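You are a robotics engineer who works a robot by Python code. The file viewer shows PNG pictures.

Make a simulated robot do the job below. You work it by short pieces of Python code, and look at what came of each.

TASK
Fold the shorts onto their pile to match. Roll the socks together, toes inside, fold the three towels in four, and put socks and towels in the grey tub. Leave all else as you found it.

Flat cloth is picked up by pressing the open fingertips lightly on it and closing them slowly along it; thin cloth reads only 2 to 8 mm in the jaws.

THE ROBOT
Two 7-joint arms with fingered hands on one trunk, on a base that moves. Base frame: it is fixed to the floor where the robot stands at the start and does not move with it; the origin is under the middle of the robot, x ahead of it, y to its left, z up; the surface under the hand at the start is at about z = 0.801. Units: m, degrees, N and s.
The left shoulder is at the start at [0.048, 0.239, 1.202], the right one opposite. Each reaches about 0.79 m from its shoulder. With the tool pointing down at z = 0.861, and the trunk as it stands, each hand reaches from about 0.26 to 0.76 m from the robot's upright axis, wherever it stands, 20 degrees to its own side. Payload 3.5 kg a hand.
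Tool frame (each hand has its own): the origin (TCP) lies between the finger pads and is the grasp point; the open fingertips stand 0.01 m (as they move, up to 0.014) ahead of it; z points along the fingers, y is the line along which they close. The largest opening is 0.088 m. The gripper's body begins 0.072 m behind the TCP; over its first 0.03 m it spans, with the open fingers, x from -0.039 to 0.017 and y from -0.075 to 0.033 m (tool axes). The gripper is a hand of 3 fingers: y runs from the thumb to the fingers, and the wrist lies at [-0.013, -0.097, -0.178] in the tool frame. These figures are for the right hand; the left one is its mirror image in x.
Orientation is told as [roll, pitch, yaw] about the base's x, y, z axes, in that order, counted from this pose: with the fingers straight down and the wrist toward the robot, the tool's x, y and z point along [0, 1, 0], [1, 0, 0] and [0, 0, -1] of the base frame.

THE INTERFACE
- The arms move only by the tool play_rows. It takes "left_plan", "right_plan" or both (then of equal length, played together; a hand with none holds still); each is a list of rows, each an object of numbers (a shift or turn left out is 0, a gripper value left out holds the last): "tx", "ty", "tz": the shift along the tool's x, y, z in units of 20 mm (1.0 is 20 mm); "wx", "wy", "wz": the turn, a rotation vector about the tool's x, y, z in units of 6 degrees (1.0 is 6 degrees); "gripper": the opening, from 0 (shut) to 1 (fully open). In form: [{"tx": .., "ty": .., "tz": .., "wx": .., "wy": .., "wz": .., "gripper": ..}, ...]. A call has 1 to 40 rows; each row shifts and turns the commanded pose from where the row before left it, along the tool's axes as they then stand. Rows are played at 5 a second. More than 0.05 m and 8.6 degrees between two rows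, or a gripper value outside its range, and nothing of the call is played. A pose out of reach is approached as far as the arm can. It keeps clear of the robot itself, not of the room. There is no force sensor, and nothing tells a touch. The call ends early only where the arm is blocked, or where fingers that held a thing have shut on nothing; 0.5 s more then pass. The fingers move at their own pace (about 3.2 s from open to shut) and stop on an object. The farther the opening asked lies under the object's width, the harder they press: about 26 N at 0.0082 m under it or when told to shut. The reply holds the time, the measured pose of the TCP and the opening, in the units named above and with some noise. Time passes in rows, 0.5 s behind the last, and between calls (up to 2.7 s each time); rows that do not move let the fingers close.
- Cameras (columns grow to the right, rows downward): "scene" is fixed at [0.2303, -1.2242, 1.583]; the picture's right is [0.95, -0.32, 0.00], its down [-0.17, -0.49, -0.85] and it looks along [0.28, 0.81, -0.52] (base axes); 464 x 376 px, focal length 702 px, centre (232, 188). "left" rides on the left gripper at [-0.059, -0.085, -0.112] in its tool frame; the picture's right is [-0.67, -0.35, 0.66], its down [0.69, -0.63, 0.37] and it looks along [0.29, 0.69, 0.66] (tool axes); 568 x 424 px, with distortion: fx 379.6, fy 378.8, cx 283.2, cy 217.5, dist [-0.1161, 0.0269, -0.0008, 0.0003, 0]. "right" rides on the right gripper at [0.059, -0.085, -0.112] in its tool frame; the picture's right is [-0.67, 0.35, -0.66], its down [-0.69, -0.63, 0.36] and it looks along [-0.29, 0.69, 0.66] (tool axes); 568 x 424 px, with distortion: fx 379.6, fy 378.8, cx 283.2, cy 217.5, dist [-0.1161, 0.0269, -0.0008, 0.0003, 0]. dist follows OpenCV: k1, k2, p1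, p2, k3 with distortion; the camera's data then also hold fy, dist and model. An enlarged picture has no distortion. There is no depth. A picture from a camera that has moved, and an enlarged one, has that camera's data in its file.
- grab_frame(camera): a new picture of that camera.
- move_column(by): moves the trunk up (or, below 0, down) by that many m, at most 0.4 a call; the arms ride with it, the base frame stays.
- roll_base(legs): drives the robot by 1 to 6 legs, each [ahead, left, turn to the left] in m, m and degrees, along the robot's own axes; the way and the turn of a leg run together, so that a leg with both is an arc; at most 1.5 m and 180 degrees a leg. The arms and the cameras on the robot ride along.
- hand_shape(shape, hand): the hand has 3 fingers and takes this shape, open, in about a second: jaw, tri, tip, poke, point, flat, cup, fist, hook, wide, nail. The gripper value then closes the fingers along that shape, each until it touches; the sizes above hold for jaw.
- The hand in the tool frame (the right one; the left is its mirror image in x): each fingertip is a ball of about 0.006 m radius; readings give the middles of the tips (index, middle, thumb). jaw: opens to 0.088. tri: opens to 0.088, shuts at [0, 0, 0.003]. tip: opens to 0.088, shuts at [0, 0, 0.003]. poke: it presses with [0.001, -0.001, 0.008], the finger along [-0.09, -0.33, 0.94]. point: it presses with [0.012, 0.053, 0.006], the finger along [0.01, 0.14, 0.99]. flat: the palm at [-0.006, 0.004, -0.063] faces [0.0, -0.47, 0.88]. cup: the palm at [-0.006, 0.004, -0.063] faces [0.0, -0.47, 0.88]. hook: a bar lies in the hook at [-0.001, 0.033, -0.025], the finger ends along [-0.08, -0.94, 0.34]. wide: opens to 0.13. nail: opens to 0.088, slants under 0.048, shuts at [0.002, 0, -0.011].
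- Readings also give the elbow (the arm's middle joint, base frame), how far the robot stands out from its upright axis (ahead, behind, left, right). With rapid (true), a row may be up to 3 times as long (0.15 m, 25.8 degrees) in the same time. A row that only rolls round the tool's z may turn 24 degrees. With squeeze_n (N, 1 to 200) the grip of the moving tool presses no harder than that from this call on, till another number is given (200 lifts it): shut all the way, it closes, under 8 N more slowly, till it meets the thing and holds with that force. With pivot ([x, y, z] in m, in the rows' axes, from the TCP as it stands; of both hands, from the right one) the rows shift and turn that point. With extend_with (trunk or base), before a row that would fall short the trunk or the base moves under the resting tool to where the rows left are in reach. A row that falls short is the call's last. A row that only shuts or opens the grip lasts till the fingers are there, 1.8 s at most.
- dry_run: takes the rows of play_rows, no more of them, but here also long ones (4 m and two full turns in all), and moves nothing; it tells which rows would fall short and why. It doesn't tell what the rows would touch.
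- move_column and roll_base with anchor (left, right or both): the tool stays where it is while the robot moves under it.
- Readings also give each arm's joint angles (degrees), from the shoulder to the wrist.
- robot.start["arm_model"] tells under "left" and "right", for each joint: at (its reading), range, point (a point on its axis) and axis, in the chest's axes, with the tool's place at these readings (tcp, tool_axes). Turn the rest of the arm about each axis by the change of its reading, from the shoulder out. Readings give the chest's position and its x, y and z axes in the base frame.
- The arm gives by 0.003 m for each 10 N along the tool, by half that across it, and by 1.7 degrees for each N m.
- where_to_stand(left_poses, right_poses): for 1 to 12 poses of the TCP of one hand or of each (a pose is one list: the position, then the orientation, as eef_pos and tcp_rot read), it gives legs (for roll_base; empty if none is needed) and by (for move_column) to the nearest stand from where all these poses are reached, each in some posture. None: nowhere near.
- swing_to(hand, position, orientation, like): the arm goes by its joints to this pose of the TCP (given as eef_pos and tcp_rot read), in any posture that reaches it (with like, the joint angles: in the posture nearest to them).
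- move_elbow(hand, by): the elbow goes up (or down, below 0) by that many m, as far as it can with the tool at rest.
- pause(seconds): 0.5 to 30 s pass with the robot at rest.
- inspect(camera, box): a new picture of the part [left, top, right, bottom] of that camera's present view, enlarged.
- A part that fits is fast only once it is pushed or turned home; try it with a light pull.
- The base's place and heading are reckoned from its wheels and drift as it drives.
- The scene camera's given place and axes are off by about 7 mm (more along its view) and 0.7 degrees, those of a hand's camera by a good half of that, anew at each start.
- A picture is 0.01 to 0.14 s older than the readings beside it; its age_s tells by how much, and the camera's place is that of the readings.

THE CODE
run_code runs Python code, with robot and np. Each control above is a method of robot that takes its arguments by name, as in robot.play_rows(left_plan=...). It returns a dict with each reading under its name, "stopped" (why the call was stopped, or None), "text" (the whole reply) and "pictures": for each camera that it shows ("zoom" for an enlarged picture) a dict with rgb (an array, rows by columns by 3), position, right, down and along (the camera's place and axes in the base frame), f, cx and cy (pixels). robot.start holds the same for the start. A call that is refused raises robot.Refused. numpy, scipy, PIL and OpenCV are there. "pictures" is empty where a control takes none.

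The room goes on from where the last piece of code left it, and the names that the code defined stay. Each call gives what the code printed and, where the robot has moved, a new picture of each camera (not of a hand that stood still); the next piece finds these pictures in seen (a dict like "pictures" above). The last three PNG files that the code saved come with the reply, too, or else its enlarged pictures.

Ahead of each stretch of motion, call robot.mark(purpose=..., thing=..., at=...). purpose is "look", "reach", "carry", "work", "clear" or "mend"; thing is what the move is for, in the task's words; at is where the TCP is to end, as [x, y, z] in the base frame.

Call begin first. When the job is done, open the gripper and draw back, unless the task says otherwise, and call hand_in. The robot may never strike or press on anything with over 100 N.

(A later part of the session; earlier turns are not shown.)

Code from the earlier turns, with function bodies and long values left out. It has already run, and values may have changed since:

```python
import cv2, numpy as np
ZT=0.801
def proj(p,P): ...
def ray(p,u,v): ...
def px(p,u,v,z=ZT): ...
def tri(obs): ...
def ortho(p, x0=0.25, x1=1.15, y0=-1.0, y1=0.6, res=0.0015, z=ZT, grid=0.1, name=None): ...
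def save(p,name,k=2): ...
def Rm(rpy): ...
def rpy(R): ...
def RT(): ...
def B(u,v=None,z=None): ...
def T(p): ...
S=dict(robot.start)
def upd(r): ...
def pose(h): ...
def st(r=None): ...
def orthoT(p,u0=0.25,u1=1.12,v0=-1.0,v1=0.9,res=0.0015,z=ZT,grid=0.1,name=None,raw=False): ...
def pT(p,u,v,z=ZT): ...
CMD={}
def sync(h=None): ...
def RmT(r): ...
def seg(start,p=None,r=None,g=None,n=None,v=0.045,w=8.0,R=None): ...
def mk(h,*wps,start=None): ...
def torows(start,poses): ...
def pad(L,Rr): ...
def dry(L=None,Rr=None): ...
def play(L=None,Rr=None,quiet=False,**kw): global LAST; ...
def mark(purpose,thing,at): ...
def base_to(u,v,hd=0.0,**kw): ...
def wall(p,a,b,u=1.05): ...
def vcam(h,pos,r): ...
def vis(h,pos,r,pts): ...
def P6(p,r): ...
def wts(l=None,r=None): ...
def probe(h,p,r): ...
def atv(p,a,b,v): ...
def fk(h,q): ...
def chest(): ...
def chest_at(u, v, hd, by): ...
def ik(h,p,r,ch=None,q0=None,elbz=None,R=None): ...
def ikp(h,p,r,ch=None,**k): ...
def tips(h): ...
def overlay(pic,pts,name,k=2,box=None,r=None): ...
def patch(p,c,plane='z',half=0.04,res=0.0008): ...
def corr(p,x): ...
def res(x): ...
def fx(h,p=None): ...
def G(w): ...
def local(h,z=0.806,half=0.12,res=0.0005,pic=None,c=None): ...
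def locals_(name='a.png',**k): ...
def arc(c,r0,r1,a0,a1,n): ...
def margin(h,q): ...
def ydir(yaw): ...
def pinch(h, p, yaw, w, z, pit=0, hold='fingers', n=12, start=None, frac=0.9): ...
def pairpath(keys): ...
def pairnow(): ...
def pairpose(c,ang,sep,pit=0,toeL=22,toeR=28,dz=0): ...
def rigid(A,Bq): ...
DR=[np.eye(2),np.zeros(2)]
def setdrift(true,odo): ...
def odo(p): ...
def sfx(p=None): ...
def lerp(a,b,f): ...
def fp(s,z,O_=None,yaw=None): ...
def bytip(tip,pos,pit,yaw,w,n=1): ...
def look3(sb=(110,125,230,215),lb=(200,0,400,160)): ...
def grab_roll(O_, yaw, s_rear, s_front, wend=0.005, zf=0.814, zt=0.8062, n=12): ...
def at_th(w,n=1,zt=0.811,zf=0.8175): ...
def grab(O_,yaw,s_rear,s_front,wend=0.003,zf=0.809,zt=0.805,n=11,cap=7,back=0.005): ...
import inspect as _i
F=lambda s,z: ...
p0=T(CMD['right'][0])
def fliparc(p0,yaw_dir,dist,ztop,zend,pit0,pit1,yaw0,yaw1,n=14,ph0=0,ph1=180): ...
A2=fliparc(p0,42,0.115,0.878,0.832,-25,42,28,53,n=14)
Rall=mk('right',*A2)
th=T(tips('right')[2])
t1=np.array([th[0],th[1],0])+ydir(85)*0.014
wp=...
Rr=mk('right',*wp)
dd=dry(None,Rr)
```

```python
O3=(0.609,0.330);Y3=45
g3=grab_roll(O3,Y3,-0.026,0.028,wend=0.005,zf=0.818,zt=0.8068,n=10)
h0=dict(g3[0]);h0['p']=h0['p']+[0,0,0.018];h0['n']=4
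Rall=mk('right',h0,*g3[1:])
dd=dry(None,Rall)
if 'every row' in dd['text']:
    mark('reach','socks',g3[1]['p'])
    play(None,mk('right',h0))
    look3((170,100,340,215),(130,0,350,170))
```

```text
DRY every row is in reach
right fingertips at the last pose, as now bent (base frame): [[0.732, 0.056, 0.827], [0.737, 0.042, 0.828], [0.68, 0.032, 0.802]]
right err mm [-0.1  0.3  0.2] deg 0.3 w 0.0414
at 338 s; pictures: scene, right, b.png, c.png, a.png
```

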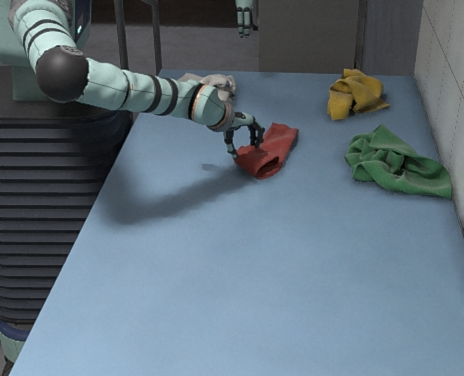

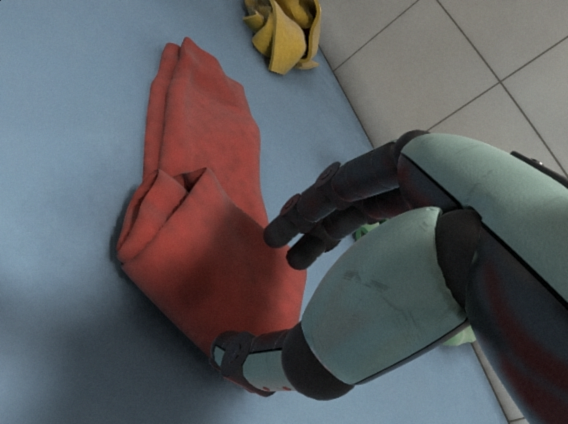

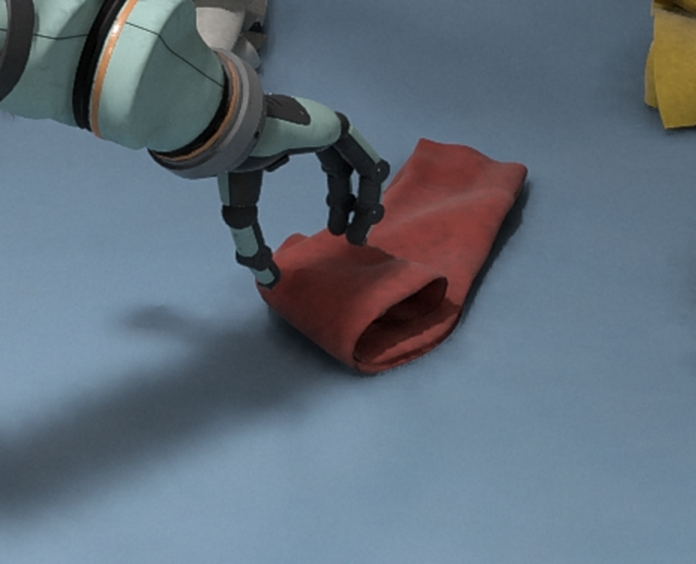

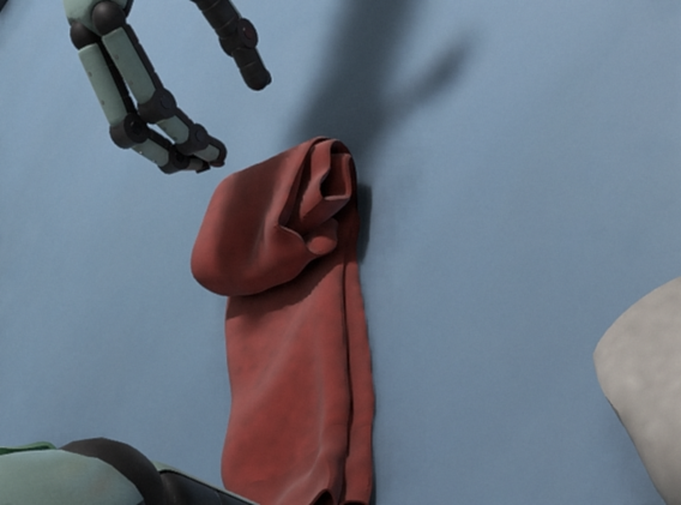

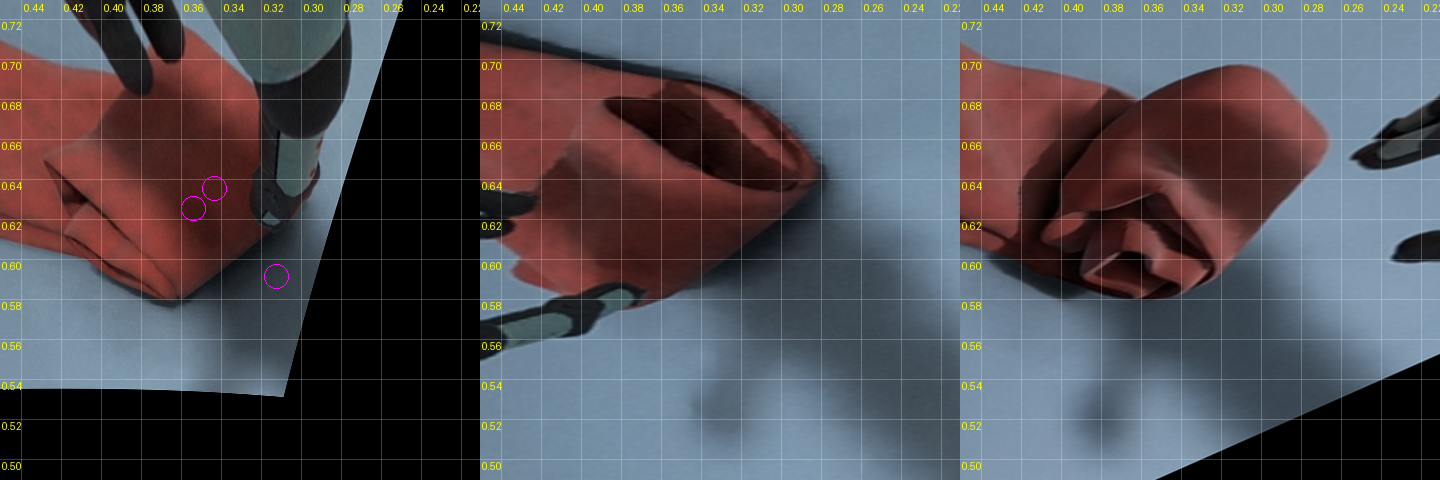

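```python
mark('work','socks: third turn of the roll',np.array([0.667,0.465,0.838]))
g3[1]['n']=6
play(None,mk('right',*g3[1:]))
print(S['right_fingertips'],[np.round(T(t),4) for t in tips('right')])
p0=T(CMD['right'][0]);print(p0)
A3=fliparc(p0,69,0.135,0.888,0.838,-25,40,45,80,n=16)
A3[0]['g']=0
Rall=mk('right',*A3);dd=dry(None,Rall)
if 'every row' in dd['text']:
    play(None,mk('right',*A3[:8]))
    look3((180,95,350,210),(130,0,350,170))
```

```text
right err mm [-0.4 -0.2  2. ] deg 0.1 w 0.0089
[[0.0059, 0.0101, 0.0034], [-0.0089, 0.0098, 0.0035], [0.0015, -0.0055, 0.0006]] [array([0.6229, 0.3524, 0.8204]), array([0.6332, 0.3417, 0.8202]), array([0.6152, 0.3384, 0.8163])]
[0.61996174 0.34096174 0.81715257]
DRY every row is in reach
right fingertips at the last pose, as now bent (base frame): [[0.804, 0.142, 0.83], [0.816, 0.133, 0.83], [0.801, 0.13, 0.841]]
right err mm [ 0.6 -0.2  0.5] deg 0.2 w 0.0047
at 347 s; pictures: scene, right, b.png, c.png, a.png
```

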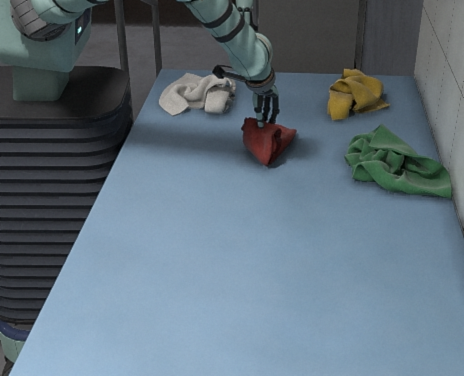

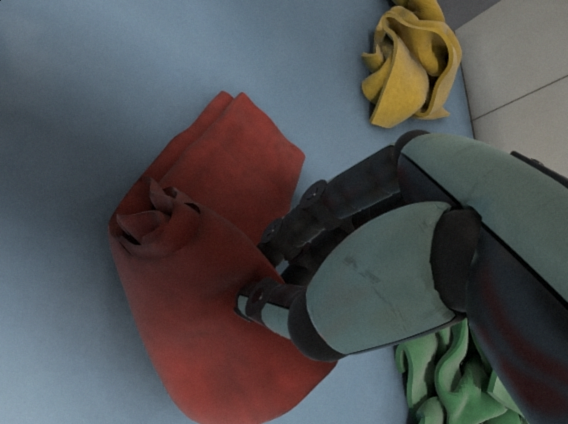

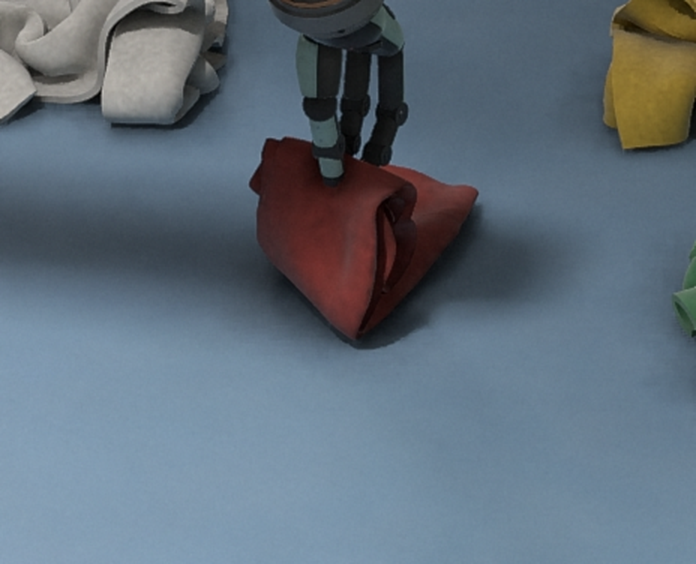

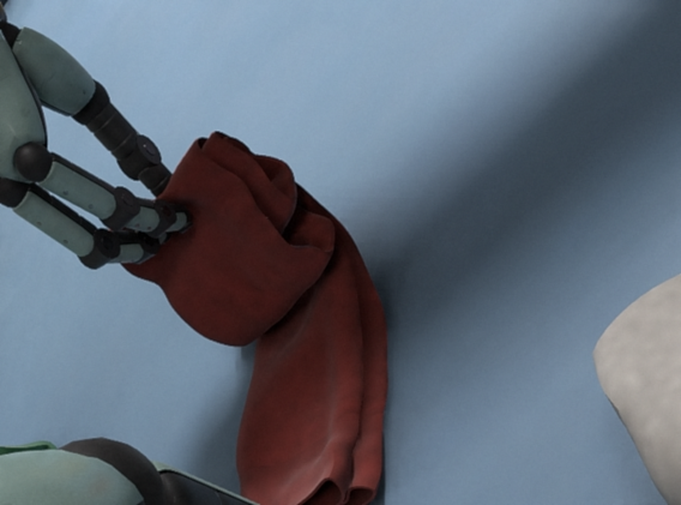

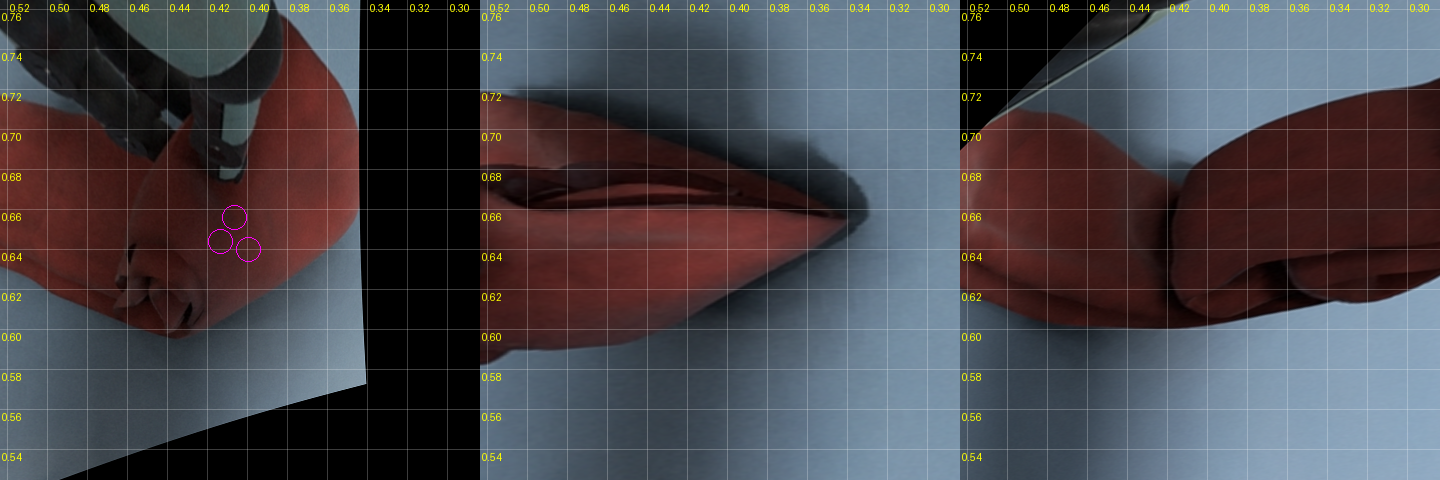

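```python
rp=seen['right'];c=fx('right',rp)
for px in [(222,91),(243,93),(304,155),(108,222)]: print(px,np.round(pT(c,px[0],px[1],0.807),3))
play(None,mk('right',*A3[8:]))
look3((180,95,350,210),(130,30,350,200))
```

```text
Traceback (most recent call last):
  File "code106", line 2, in <module>
    for px in [(222,91),(243,93),(304,155),(108,222)]: print(px,np.round(pT(c,px[0],px[1],0.807),3))
                                                                         ~~^^^^^^^^^^^^^^^^^^^^^
  File "code3", line 39, in pT
    def pT(p,u,v,z=ZT): return np.round(T(px(p,u,v,z)),4)
                                          ~~^^^^^^^^^
TypeError: 'tuple' object is not callable
at 347 s; pictures: none, as the robot has not moved
```

```python
def px(p,u,v,z=ZT):
    d=ray(p,u,v); o=np.array(p['position']); return o+d*(z-o[2])/d[2]
rp=robot.grab_frame(camera='right')['pictures']['right'];c=fx('right',rp)
for q_ in [(222,91),(243,93),(304,155),(108,222)]: print(q_,np.round(pT(c,q_[0],q_[1],0.807),3))
play(None,mk('right',*A3[8:]))
look3((180,95,350,210),(130,30,350,200))
```

```text
(222, 91) [0.646 0.555 0.807]
(243, 93) [0.662 0.563 0.807]
(304, 155) [0.724 0.536 0.807]
(108, 222) [0.596 0.438 0.807]
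right err mm [-0.4  0.7  0.1] deg 0.2 w 0.0038
at 352 s; pictures: scene, right, b.png, c.png, a.png
```

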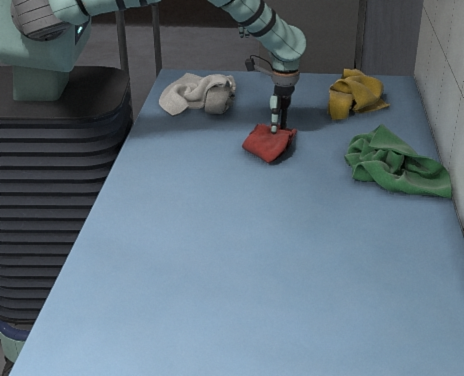

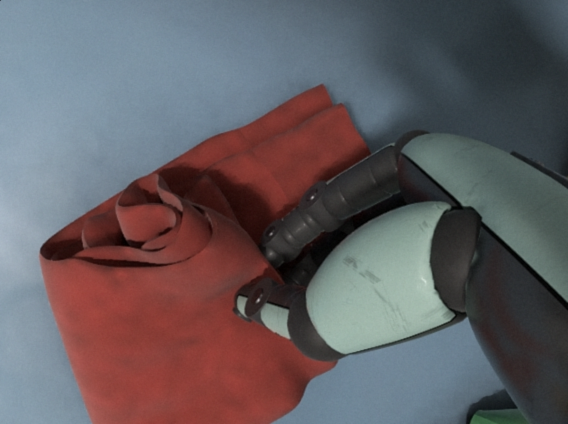

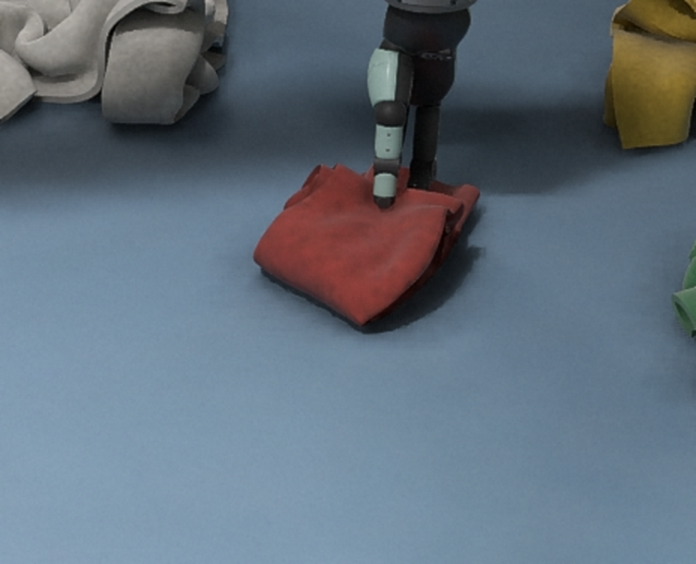

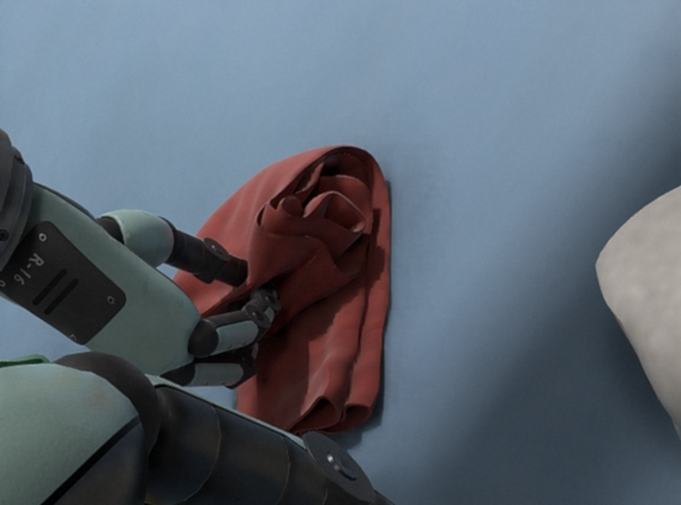

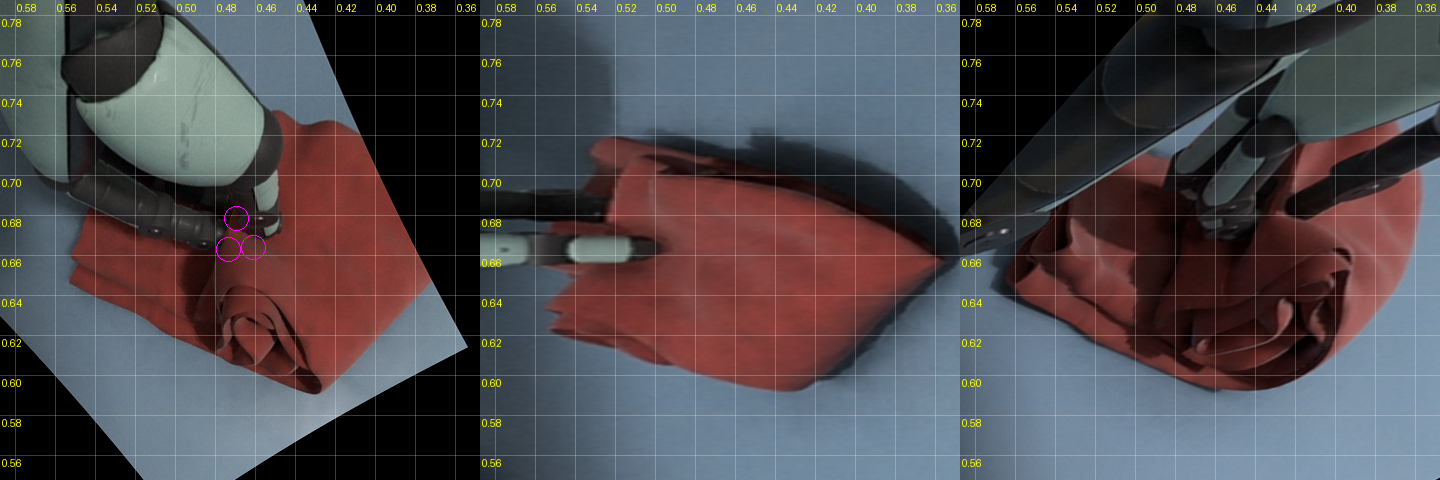

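```python
th=T(tips('right')[2]);print(th)
t1=np.array([th[0],th[1],0])+ydir(100)*0.004
wp=[bytip('thumb',t1+[0,0,0.837],30,80,0.016,2),
    bytip('thumb',t1+[0,0,0.832],12,80,0.034,3),
    bytip('thumb',t1+[0,0,0.825],0,80,0.048,3),
    dict(n=1),
    bytip('thumb',t1+[0,0,0.862],-5,74,0.05,3)]
O4=(0.630,0.397);Y4=52
g4=grab_roll(O4,Y4,-0.026,0.034,wend=0.005,zf=0.817,zt=0.8068,n=11)
h0=dict(g4[0]);h0['p']=h0['p']+[0,0,0.02];h0['n']=5
Rr=mk('right',*wp,h0)
dd=dry(None,Rr)
if 'every row' in dd['text']:
    r=play(None,mk('right',*wp))
    mark('reach','socks',g4[1]['p'])
    r=play(None,mk('right',h0))
    look3((180,95,350,210),(130,30,350,200))
```

```text
[0.66440983 0.46106105 0.84108842]
DRY every row is in reach
right fingertips at the last pose, as now bent (base frame): [[0.748, 0.098, 0.863], [0.754, 0.083, 0.864], [0.737, 0.088, 0.862]]
right err mm [0.4 0.1 0.3] deg 0.2 w 0.0488
right err mm [-0.   0.1  0.2] deg 0.1 w 0.0492
at 357 s; pictures: scene, right, b.png, c.png, a.png
```

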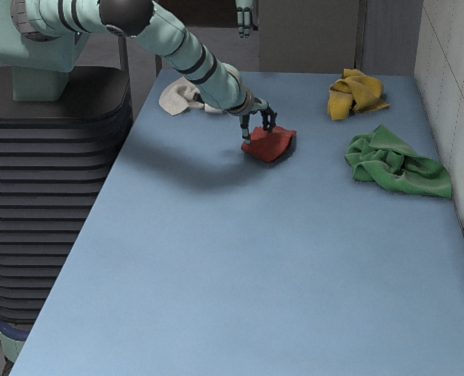

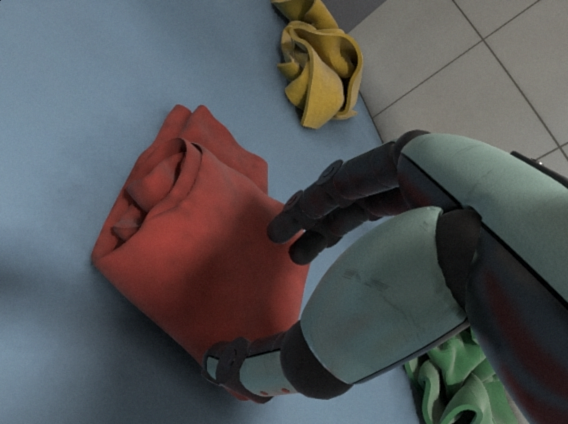

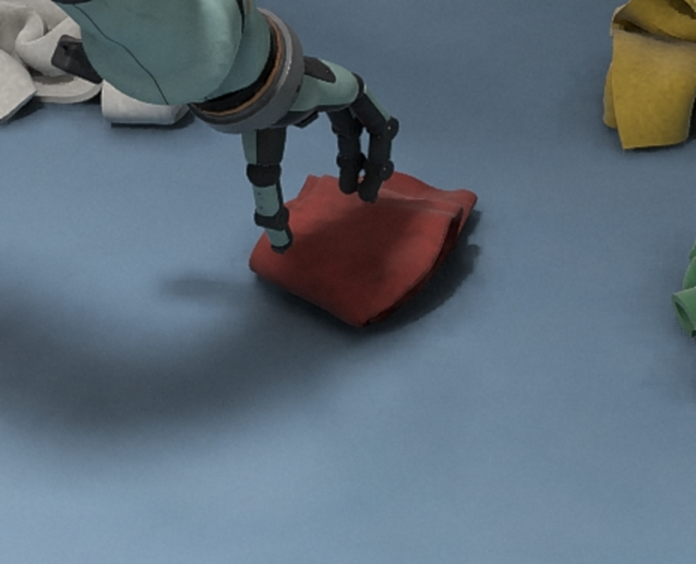

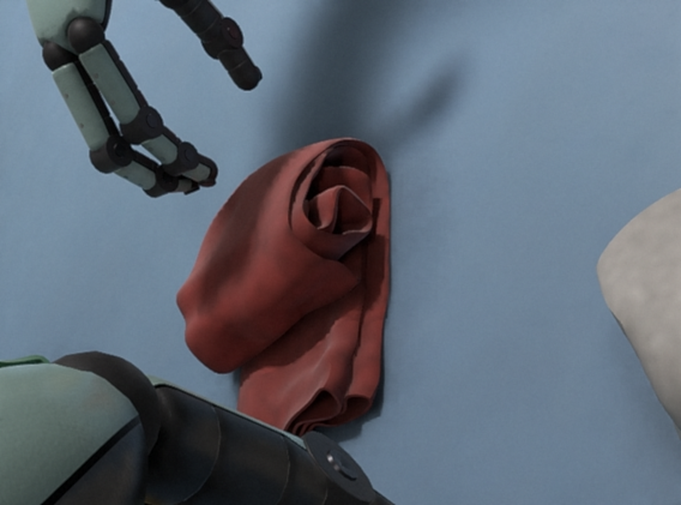

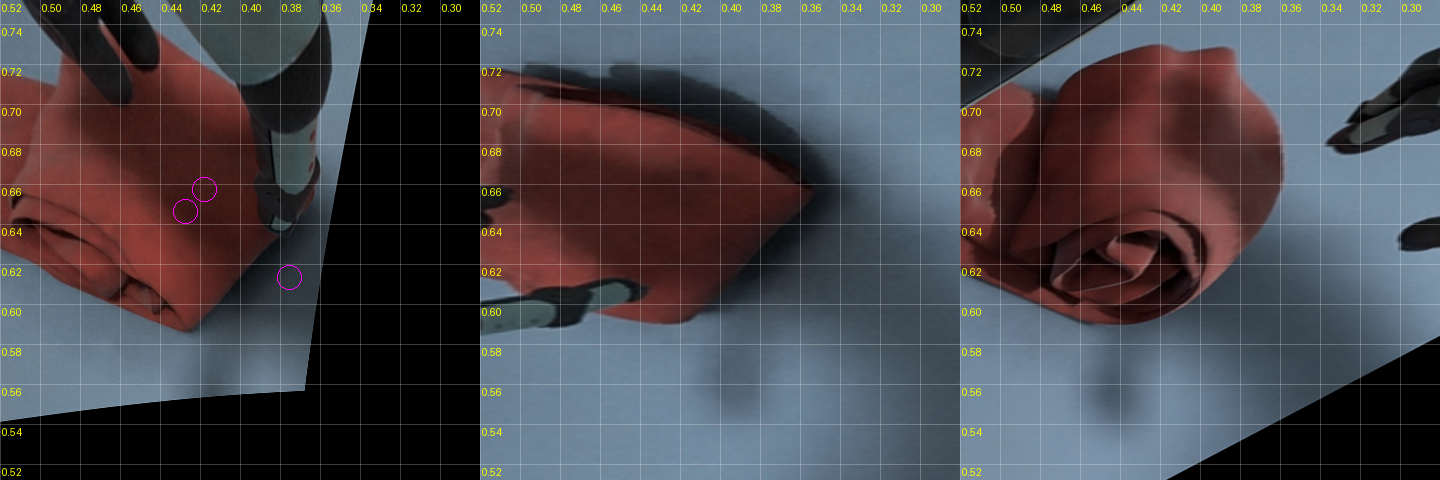

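```python
g4[1]['n']=6
Rg=mk('right',*g4[1:])
p0=T(Rg[-1][0]);print(p0)
A4=fliparc(p0,76,0.15,0.882,0.838,-25,35,52,102,n=16)
A4[0]['g']=0
Rall=Rg+mk('right',*A4,start=Rg[-1]);dd=dry(None,Rall)
if 'every row' in dd['text']:
    mark('work','socks: last turn of the roll',A4[-1]['p'])
    play(None,Rg);print(S['right_fingertips'])
    play(None,mk('right',*A4[:9]))
    look3((190,90,360,205),(130,30,350,200))
```

```text
[0.64320145 0.41389709 0.81615257]
DRY every row is in reach
right fingertips at the last pose, as now bent (base frame): [[0.855, 0.236, 0.819], [0.869, 0.233, 0.819], [0.848, 0.186, 0.854]]
right err mm [-0.1 -0.7  2.1] deg 0.3 w 0.007
[[0.0034, 0.0102, 0.0034], [-0.0102, 0.0077, 0.002], [-0.0006, -0.0067, 0.0006]]
right err mm [-0.   0.8  0.6] deg 0.3 w 0.0009
at 366 s; pictures: scene, right, b.png, c.png, a.png
```

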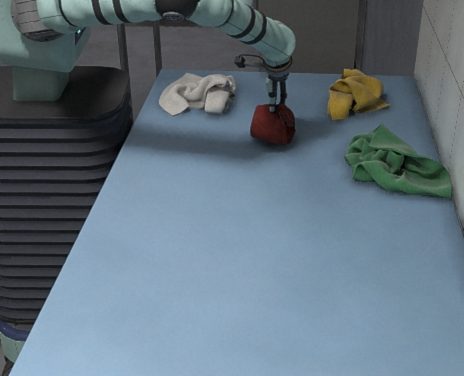

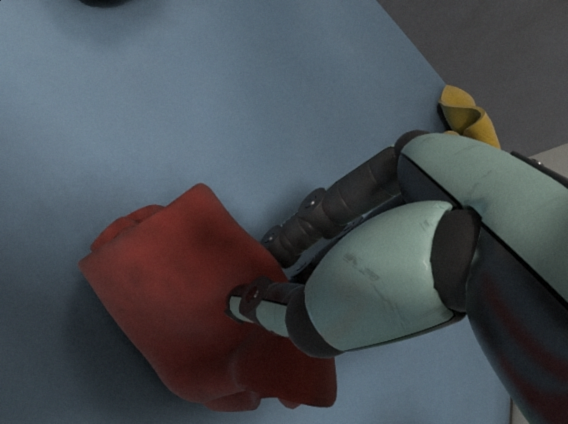

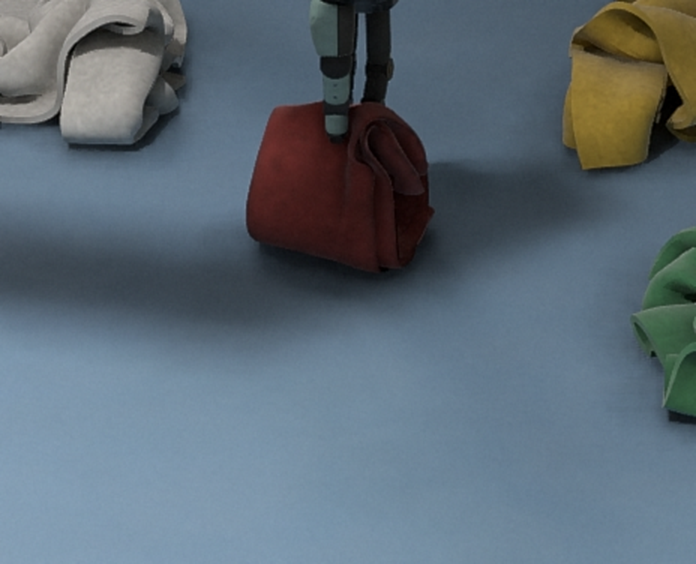

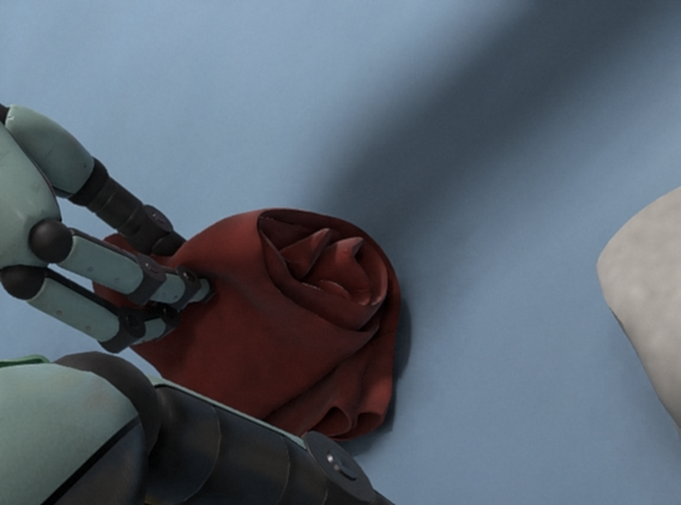

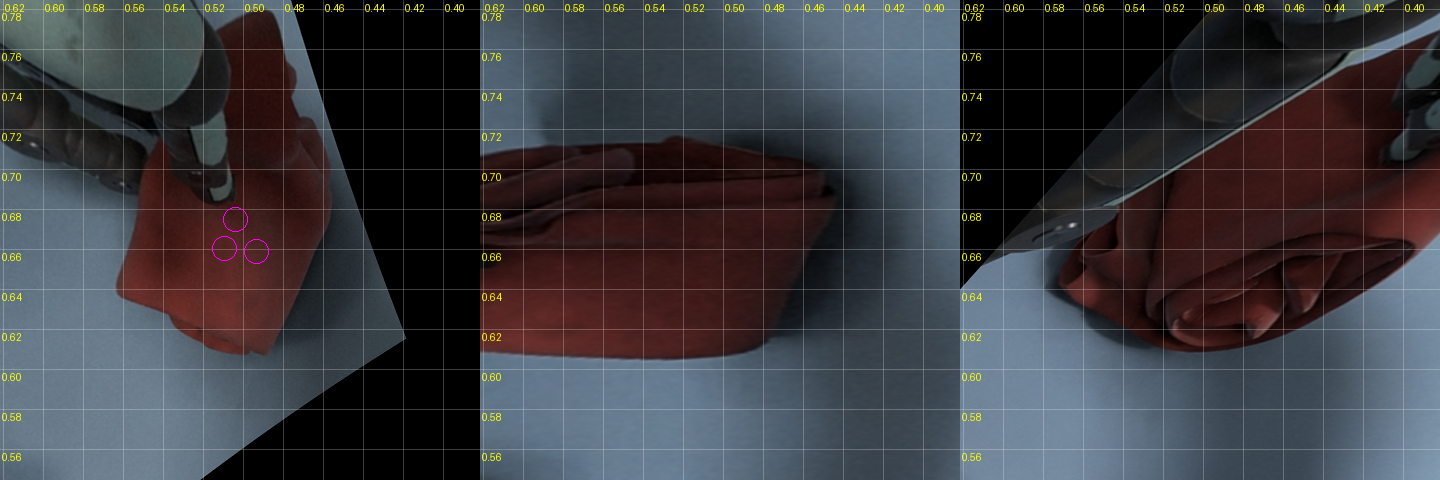

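```python
play(None,mk('right',*A4[9:]))
look3((190,90,360,205),(130,40,350,210))
```

```text
right err mm [0.7 0.8 0.5] deg 0.3 w 0.0
at 374 s; pictures: scene, right, b.png, c.png, a.png
```

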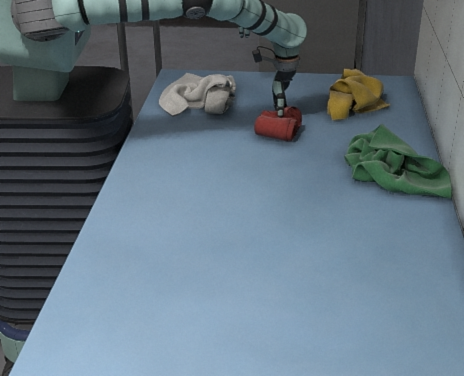

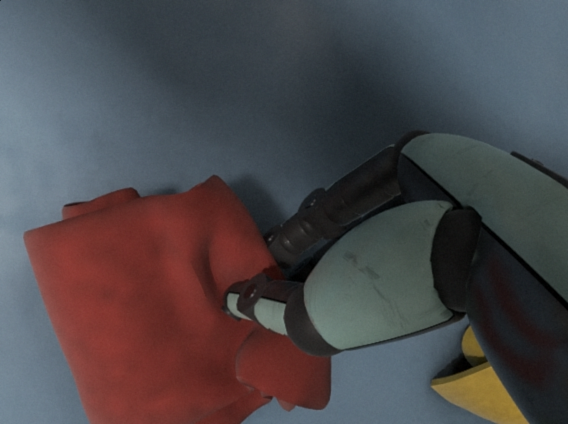

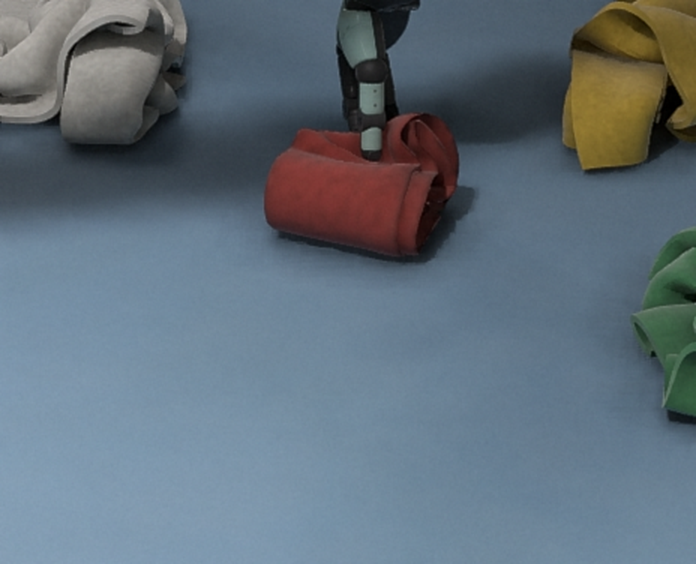

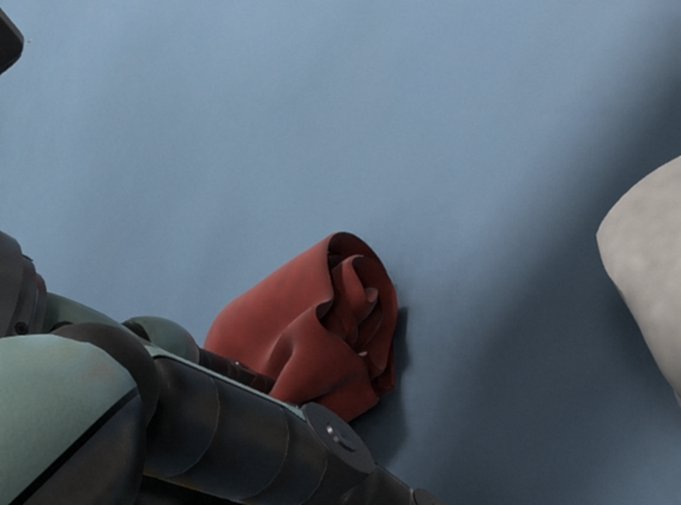

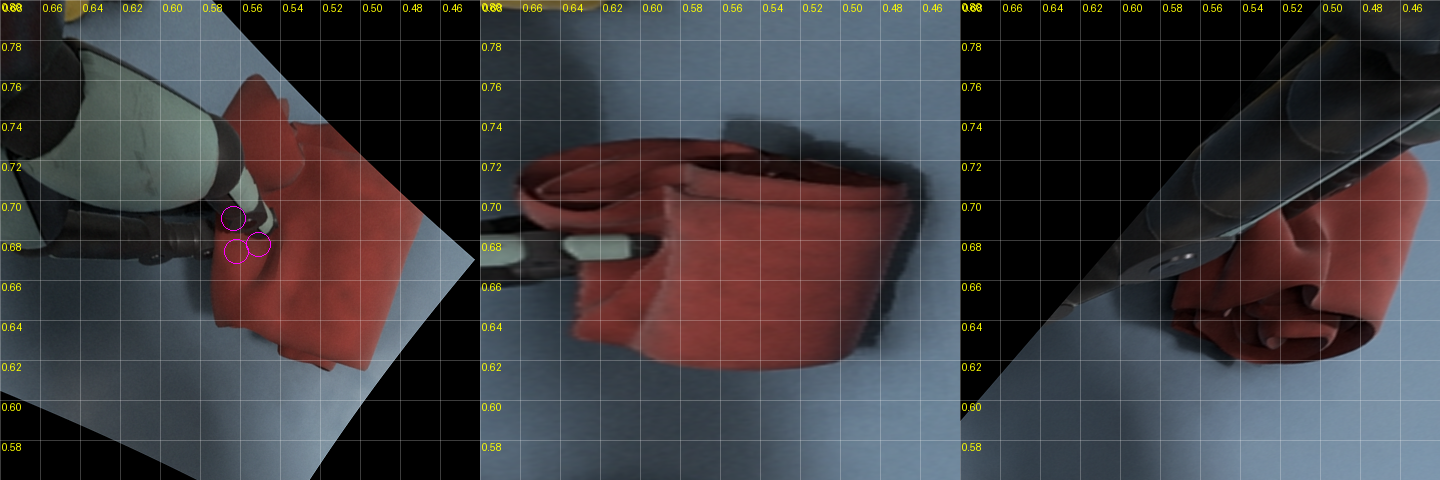

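```python
th=T(tips('right')[2]);print(th)
t1=np.array([th[0],th[1],0])+ydir(85)*0.012
wp=[bytip('thumb',t1+[0,0,0.838],33,100,0.0,2),
    bytip('thumb',t1+[0,0,0.836],26,98,0.016,2),
    bytip('thumb',t1+[0,0,0.831],10,96,0.034,3),
    bytip('thumb',t1+[0,0,0.825],0,94,0.05,3),
    dict(n=1),
    bytip('thumb',t1+[0,0,0.868],-5,88,0.052,3),
    bytip('thumb',np.array([0.652,0.452,0.872]),-12,76,0.056,4)]
Rr=mk('right',*wp)
dd=dry(None,Rr)
if 'every row' in dd['text']:
    mark('clear','socks',wp[-1]['p'])
    r=play(None,Rr)
    look3((190,90,360,205),(130,40,350,210))
```

```text
[0.67774982 0.55126278 0.84106613]
DRY every row is in reach
right fingertips at the last pose, as now bent (base frame): [[0.805, 0.163, 0.88], [0.814, 0.148, 0.881], [0.796, 0.151, 0.878]]
right err mm [ 0.5  0.1 -0. ] deg 0.2 w 0.0549
at 382 s; pictures: scene, right, b.png, c.png, a.png
```

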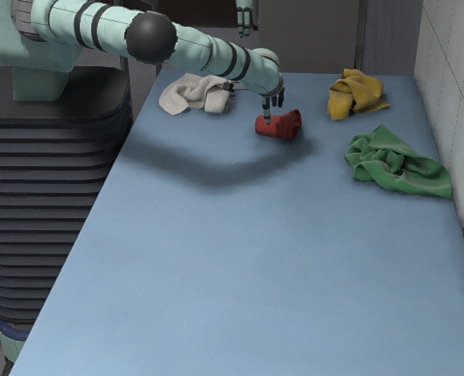

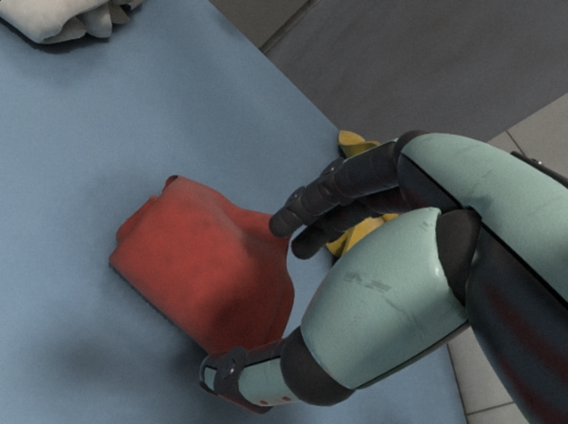

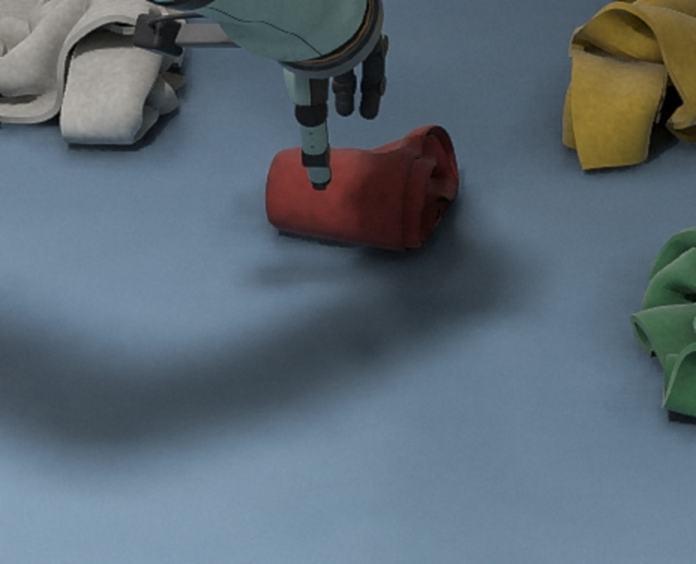

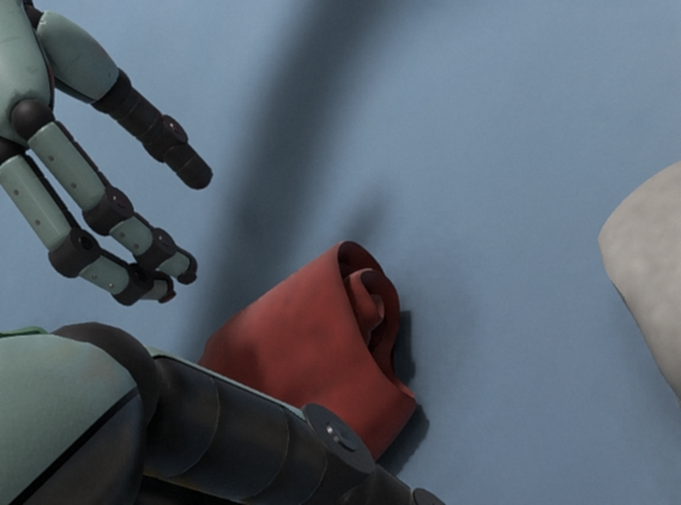

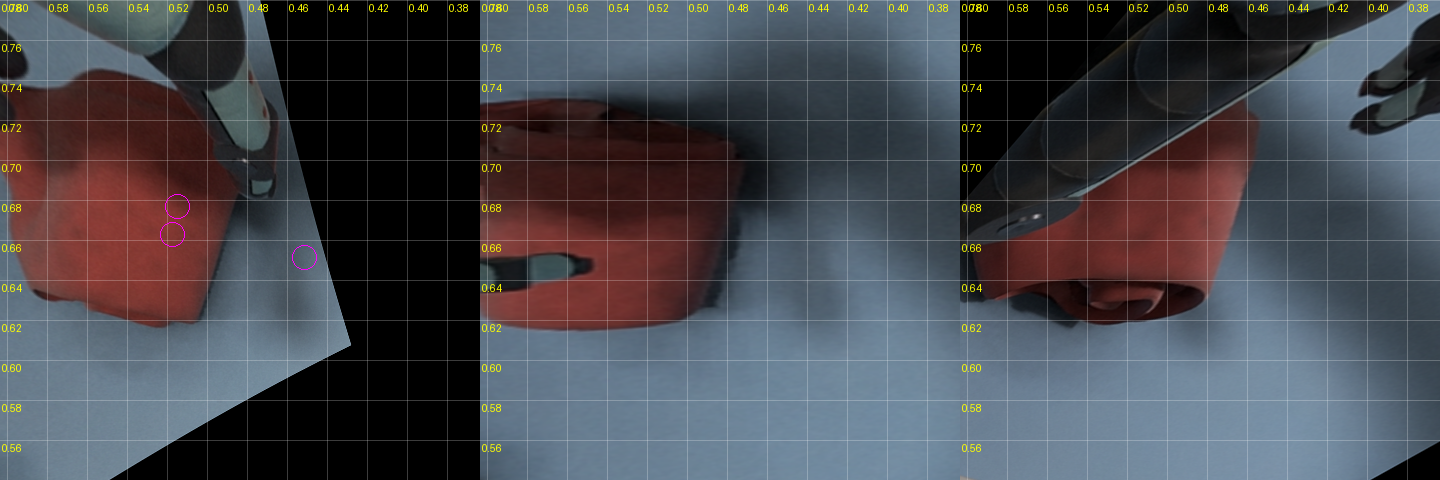

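```python
z=robot.inspect(camera='left',box=[300,0,568,330])['pictures']['zoom'];save(z,'a.png',2);ZL=z
z2=robot.inspect(camera='scene',box=[150,60,250,125])['pictures']['zoom'];save(z2,'b.png',2);ZS=z2
lp=robot.grab_frame(camera='left')['pictures']['left']
orthoT(fx('left',lp),0.28,0.62,0.52,0.92,res=0.0005,z=0.82,grid=0.02,name='c.png');print(z['rgb'].shape,z2['rgb'].shape)
```

```text
(421, 568, 3) (376, 464, 3)
at 382 s; pictures: a.png, b.png, c.png
```

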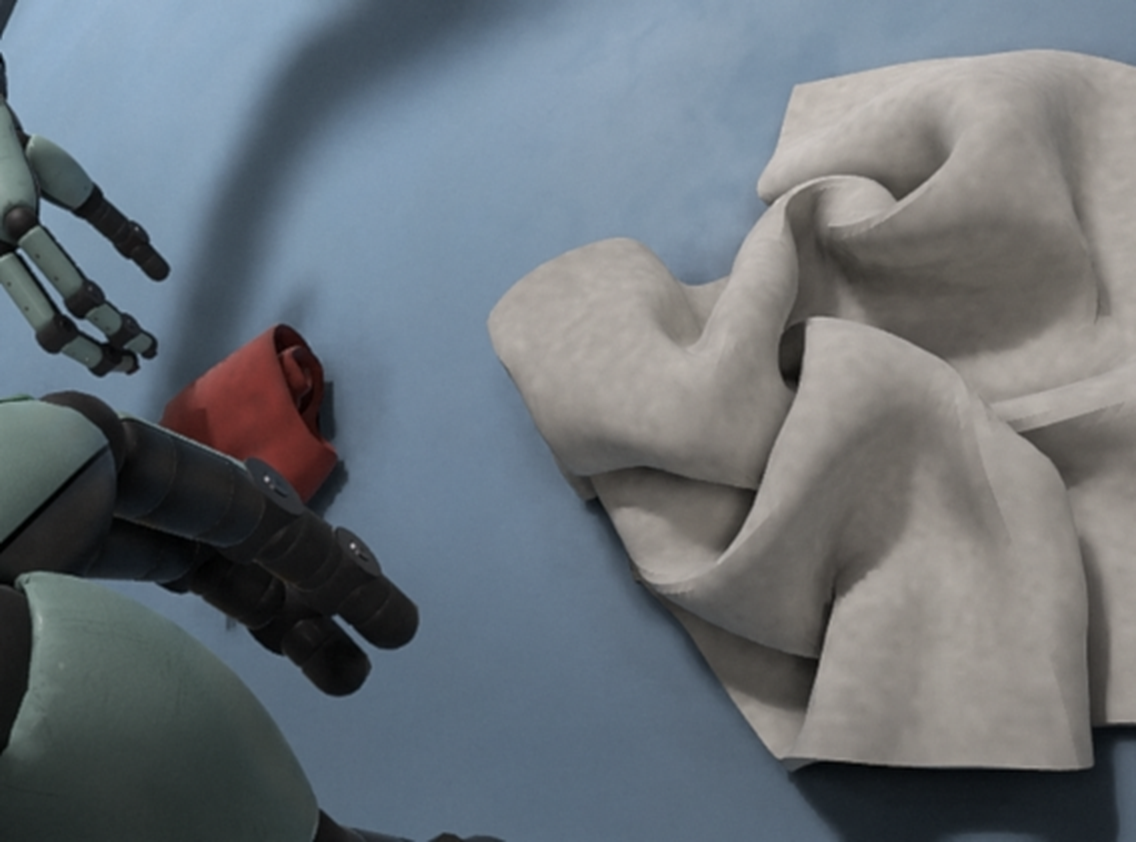

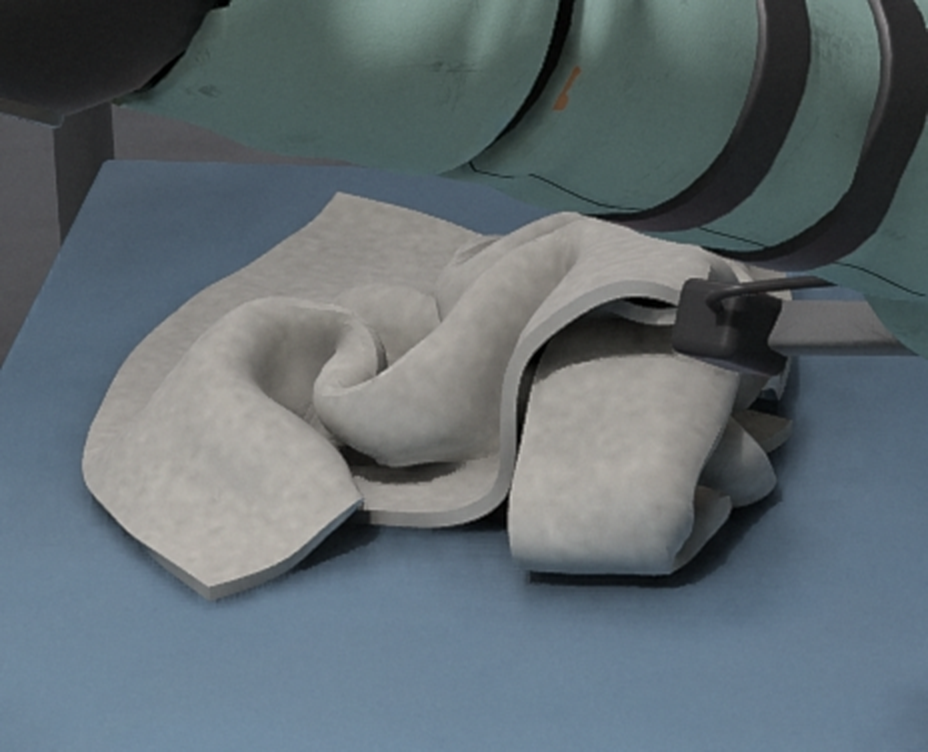

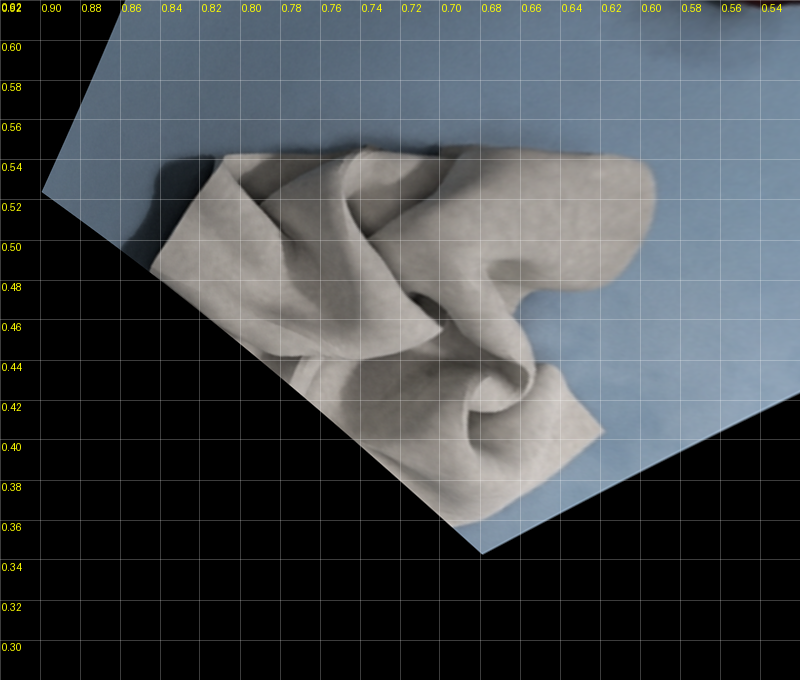

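```python
zs=sfx(ZS);zl=fx('left',ZL)
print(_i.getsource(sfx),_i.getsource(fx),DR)
X,e=tri([(zs,210/2,587/2),(zl,794/2,85/2)]);print('A',np.round(T(X),4),e)
pts=[(210,587),(140,535),(85,465),(105,405),(140,355),(200,297),(270,255),(338,195)]
P=np.array([pT(zs,a/2,b/2,0.808) for a,b in pts]);print(P,np.linalg.norm(np.diff(P,axis=0),axis=1).sum())
print([pT(zs,a/2,b/2,0.808) for a,b in [(410,210),(490,237)]])
z=robot.inspect(camera='scene',box=[318,58,398,128])['pictures']['zoom'];save(z,'a.png',2);ZY=z
z2=robot.inspect(camera='scene',box=[338,112,458,210])['pictures']['zoom'];save(z2,'b.png',2);ZG=z2
z3=robot.inspect(camera='left',box=[60,300,240,424])['pictures']['zoom'];save(z3,'c.png',1.5)
```

```text
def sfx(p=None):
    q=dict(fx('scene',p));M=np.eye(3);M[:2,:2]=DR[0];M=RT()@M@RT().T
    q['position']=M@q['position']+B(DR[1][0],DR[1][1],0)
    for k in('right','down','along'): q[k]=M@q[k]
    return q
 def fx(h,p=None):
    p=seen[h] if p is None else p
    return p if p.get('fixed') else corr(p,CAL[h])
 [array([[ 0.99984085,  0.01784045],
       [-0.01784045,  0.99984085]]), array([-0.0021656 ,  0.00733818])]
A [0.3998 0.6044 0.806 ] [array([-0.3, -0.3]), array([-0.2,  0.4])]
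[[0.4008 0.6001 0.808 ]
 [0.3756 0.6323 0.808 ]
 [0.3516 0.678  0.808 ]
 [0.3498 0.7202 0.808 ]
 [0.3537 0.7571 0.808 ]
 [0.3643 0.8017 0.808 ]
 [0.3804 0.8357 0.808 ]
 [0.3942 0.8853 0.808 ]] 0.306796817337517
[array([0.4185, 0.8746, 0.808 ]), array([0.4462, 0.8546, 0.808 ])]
at 382 s; pictures: a.png, b.png, c.png
```

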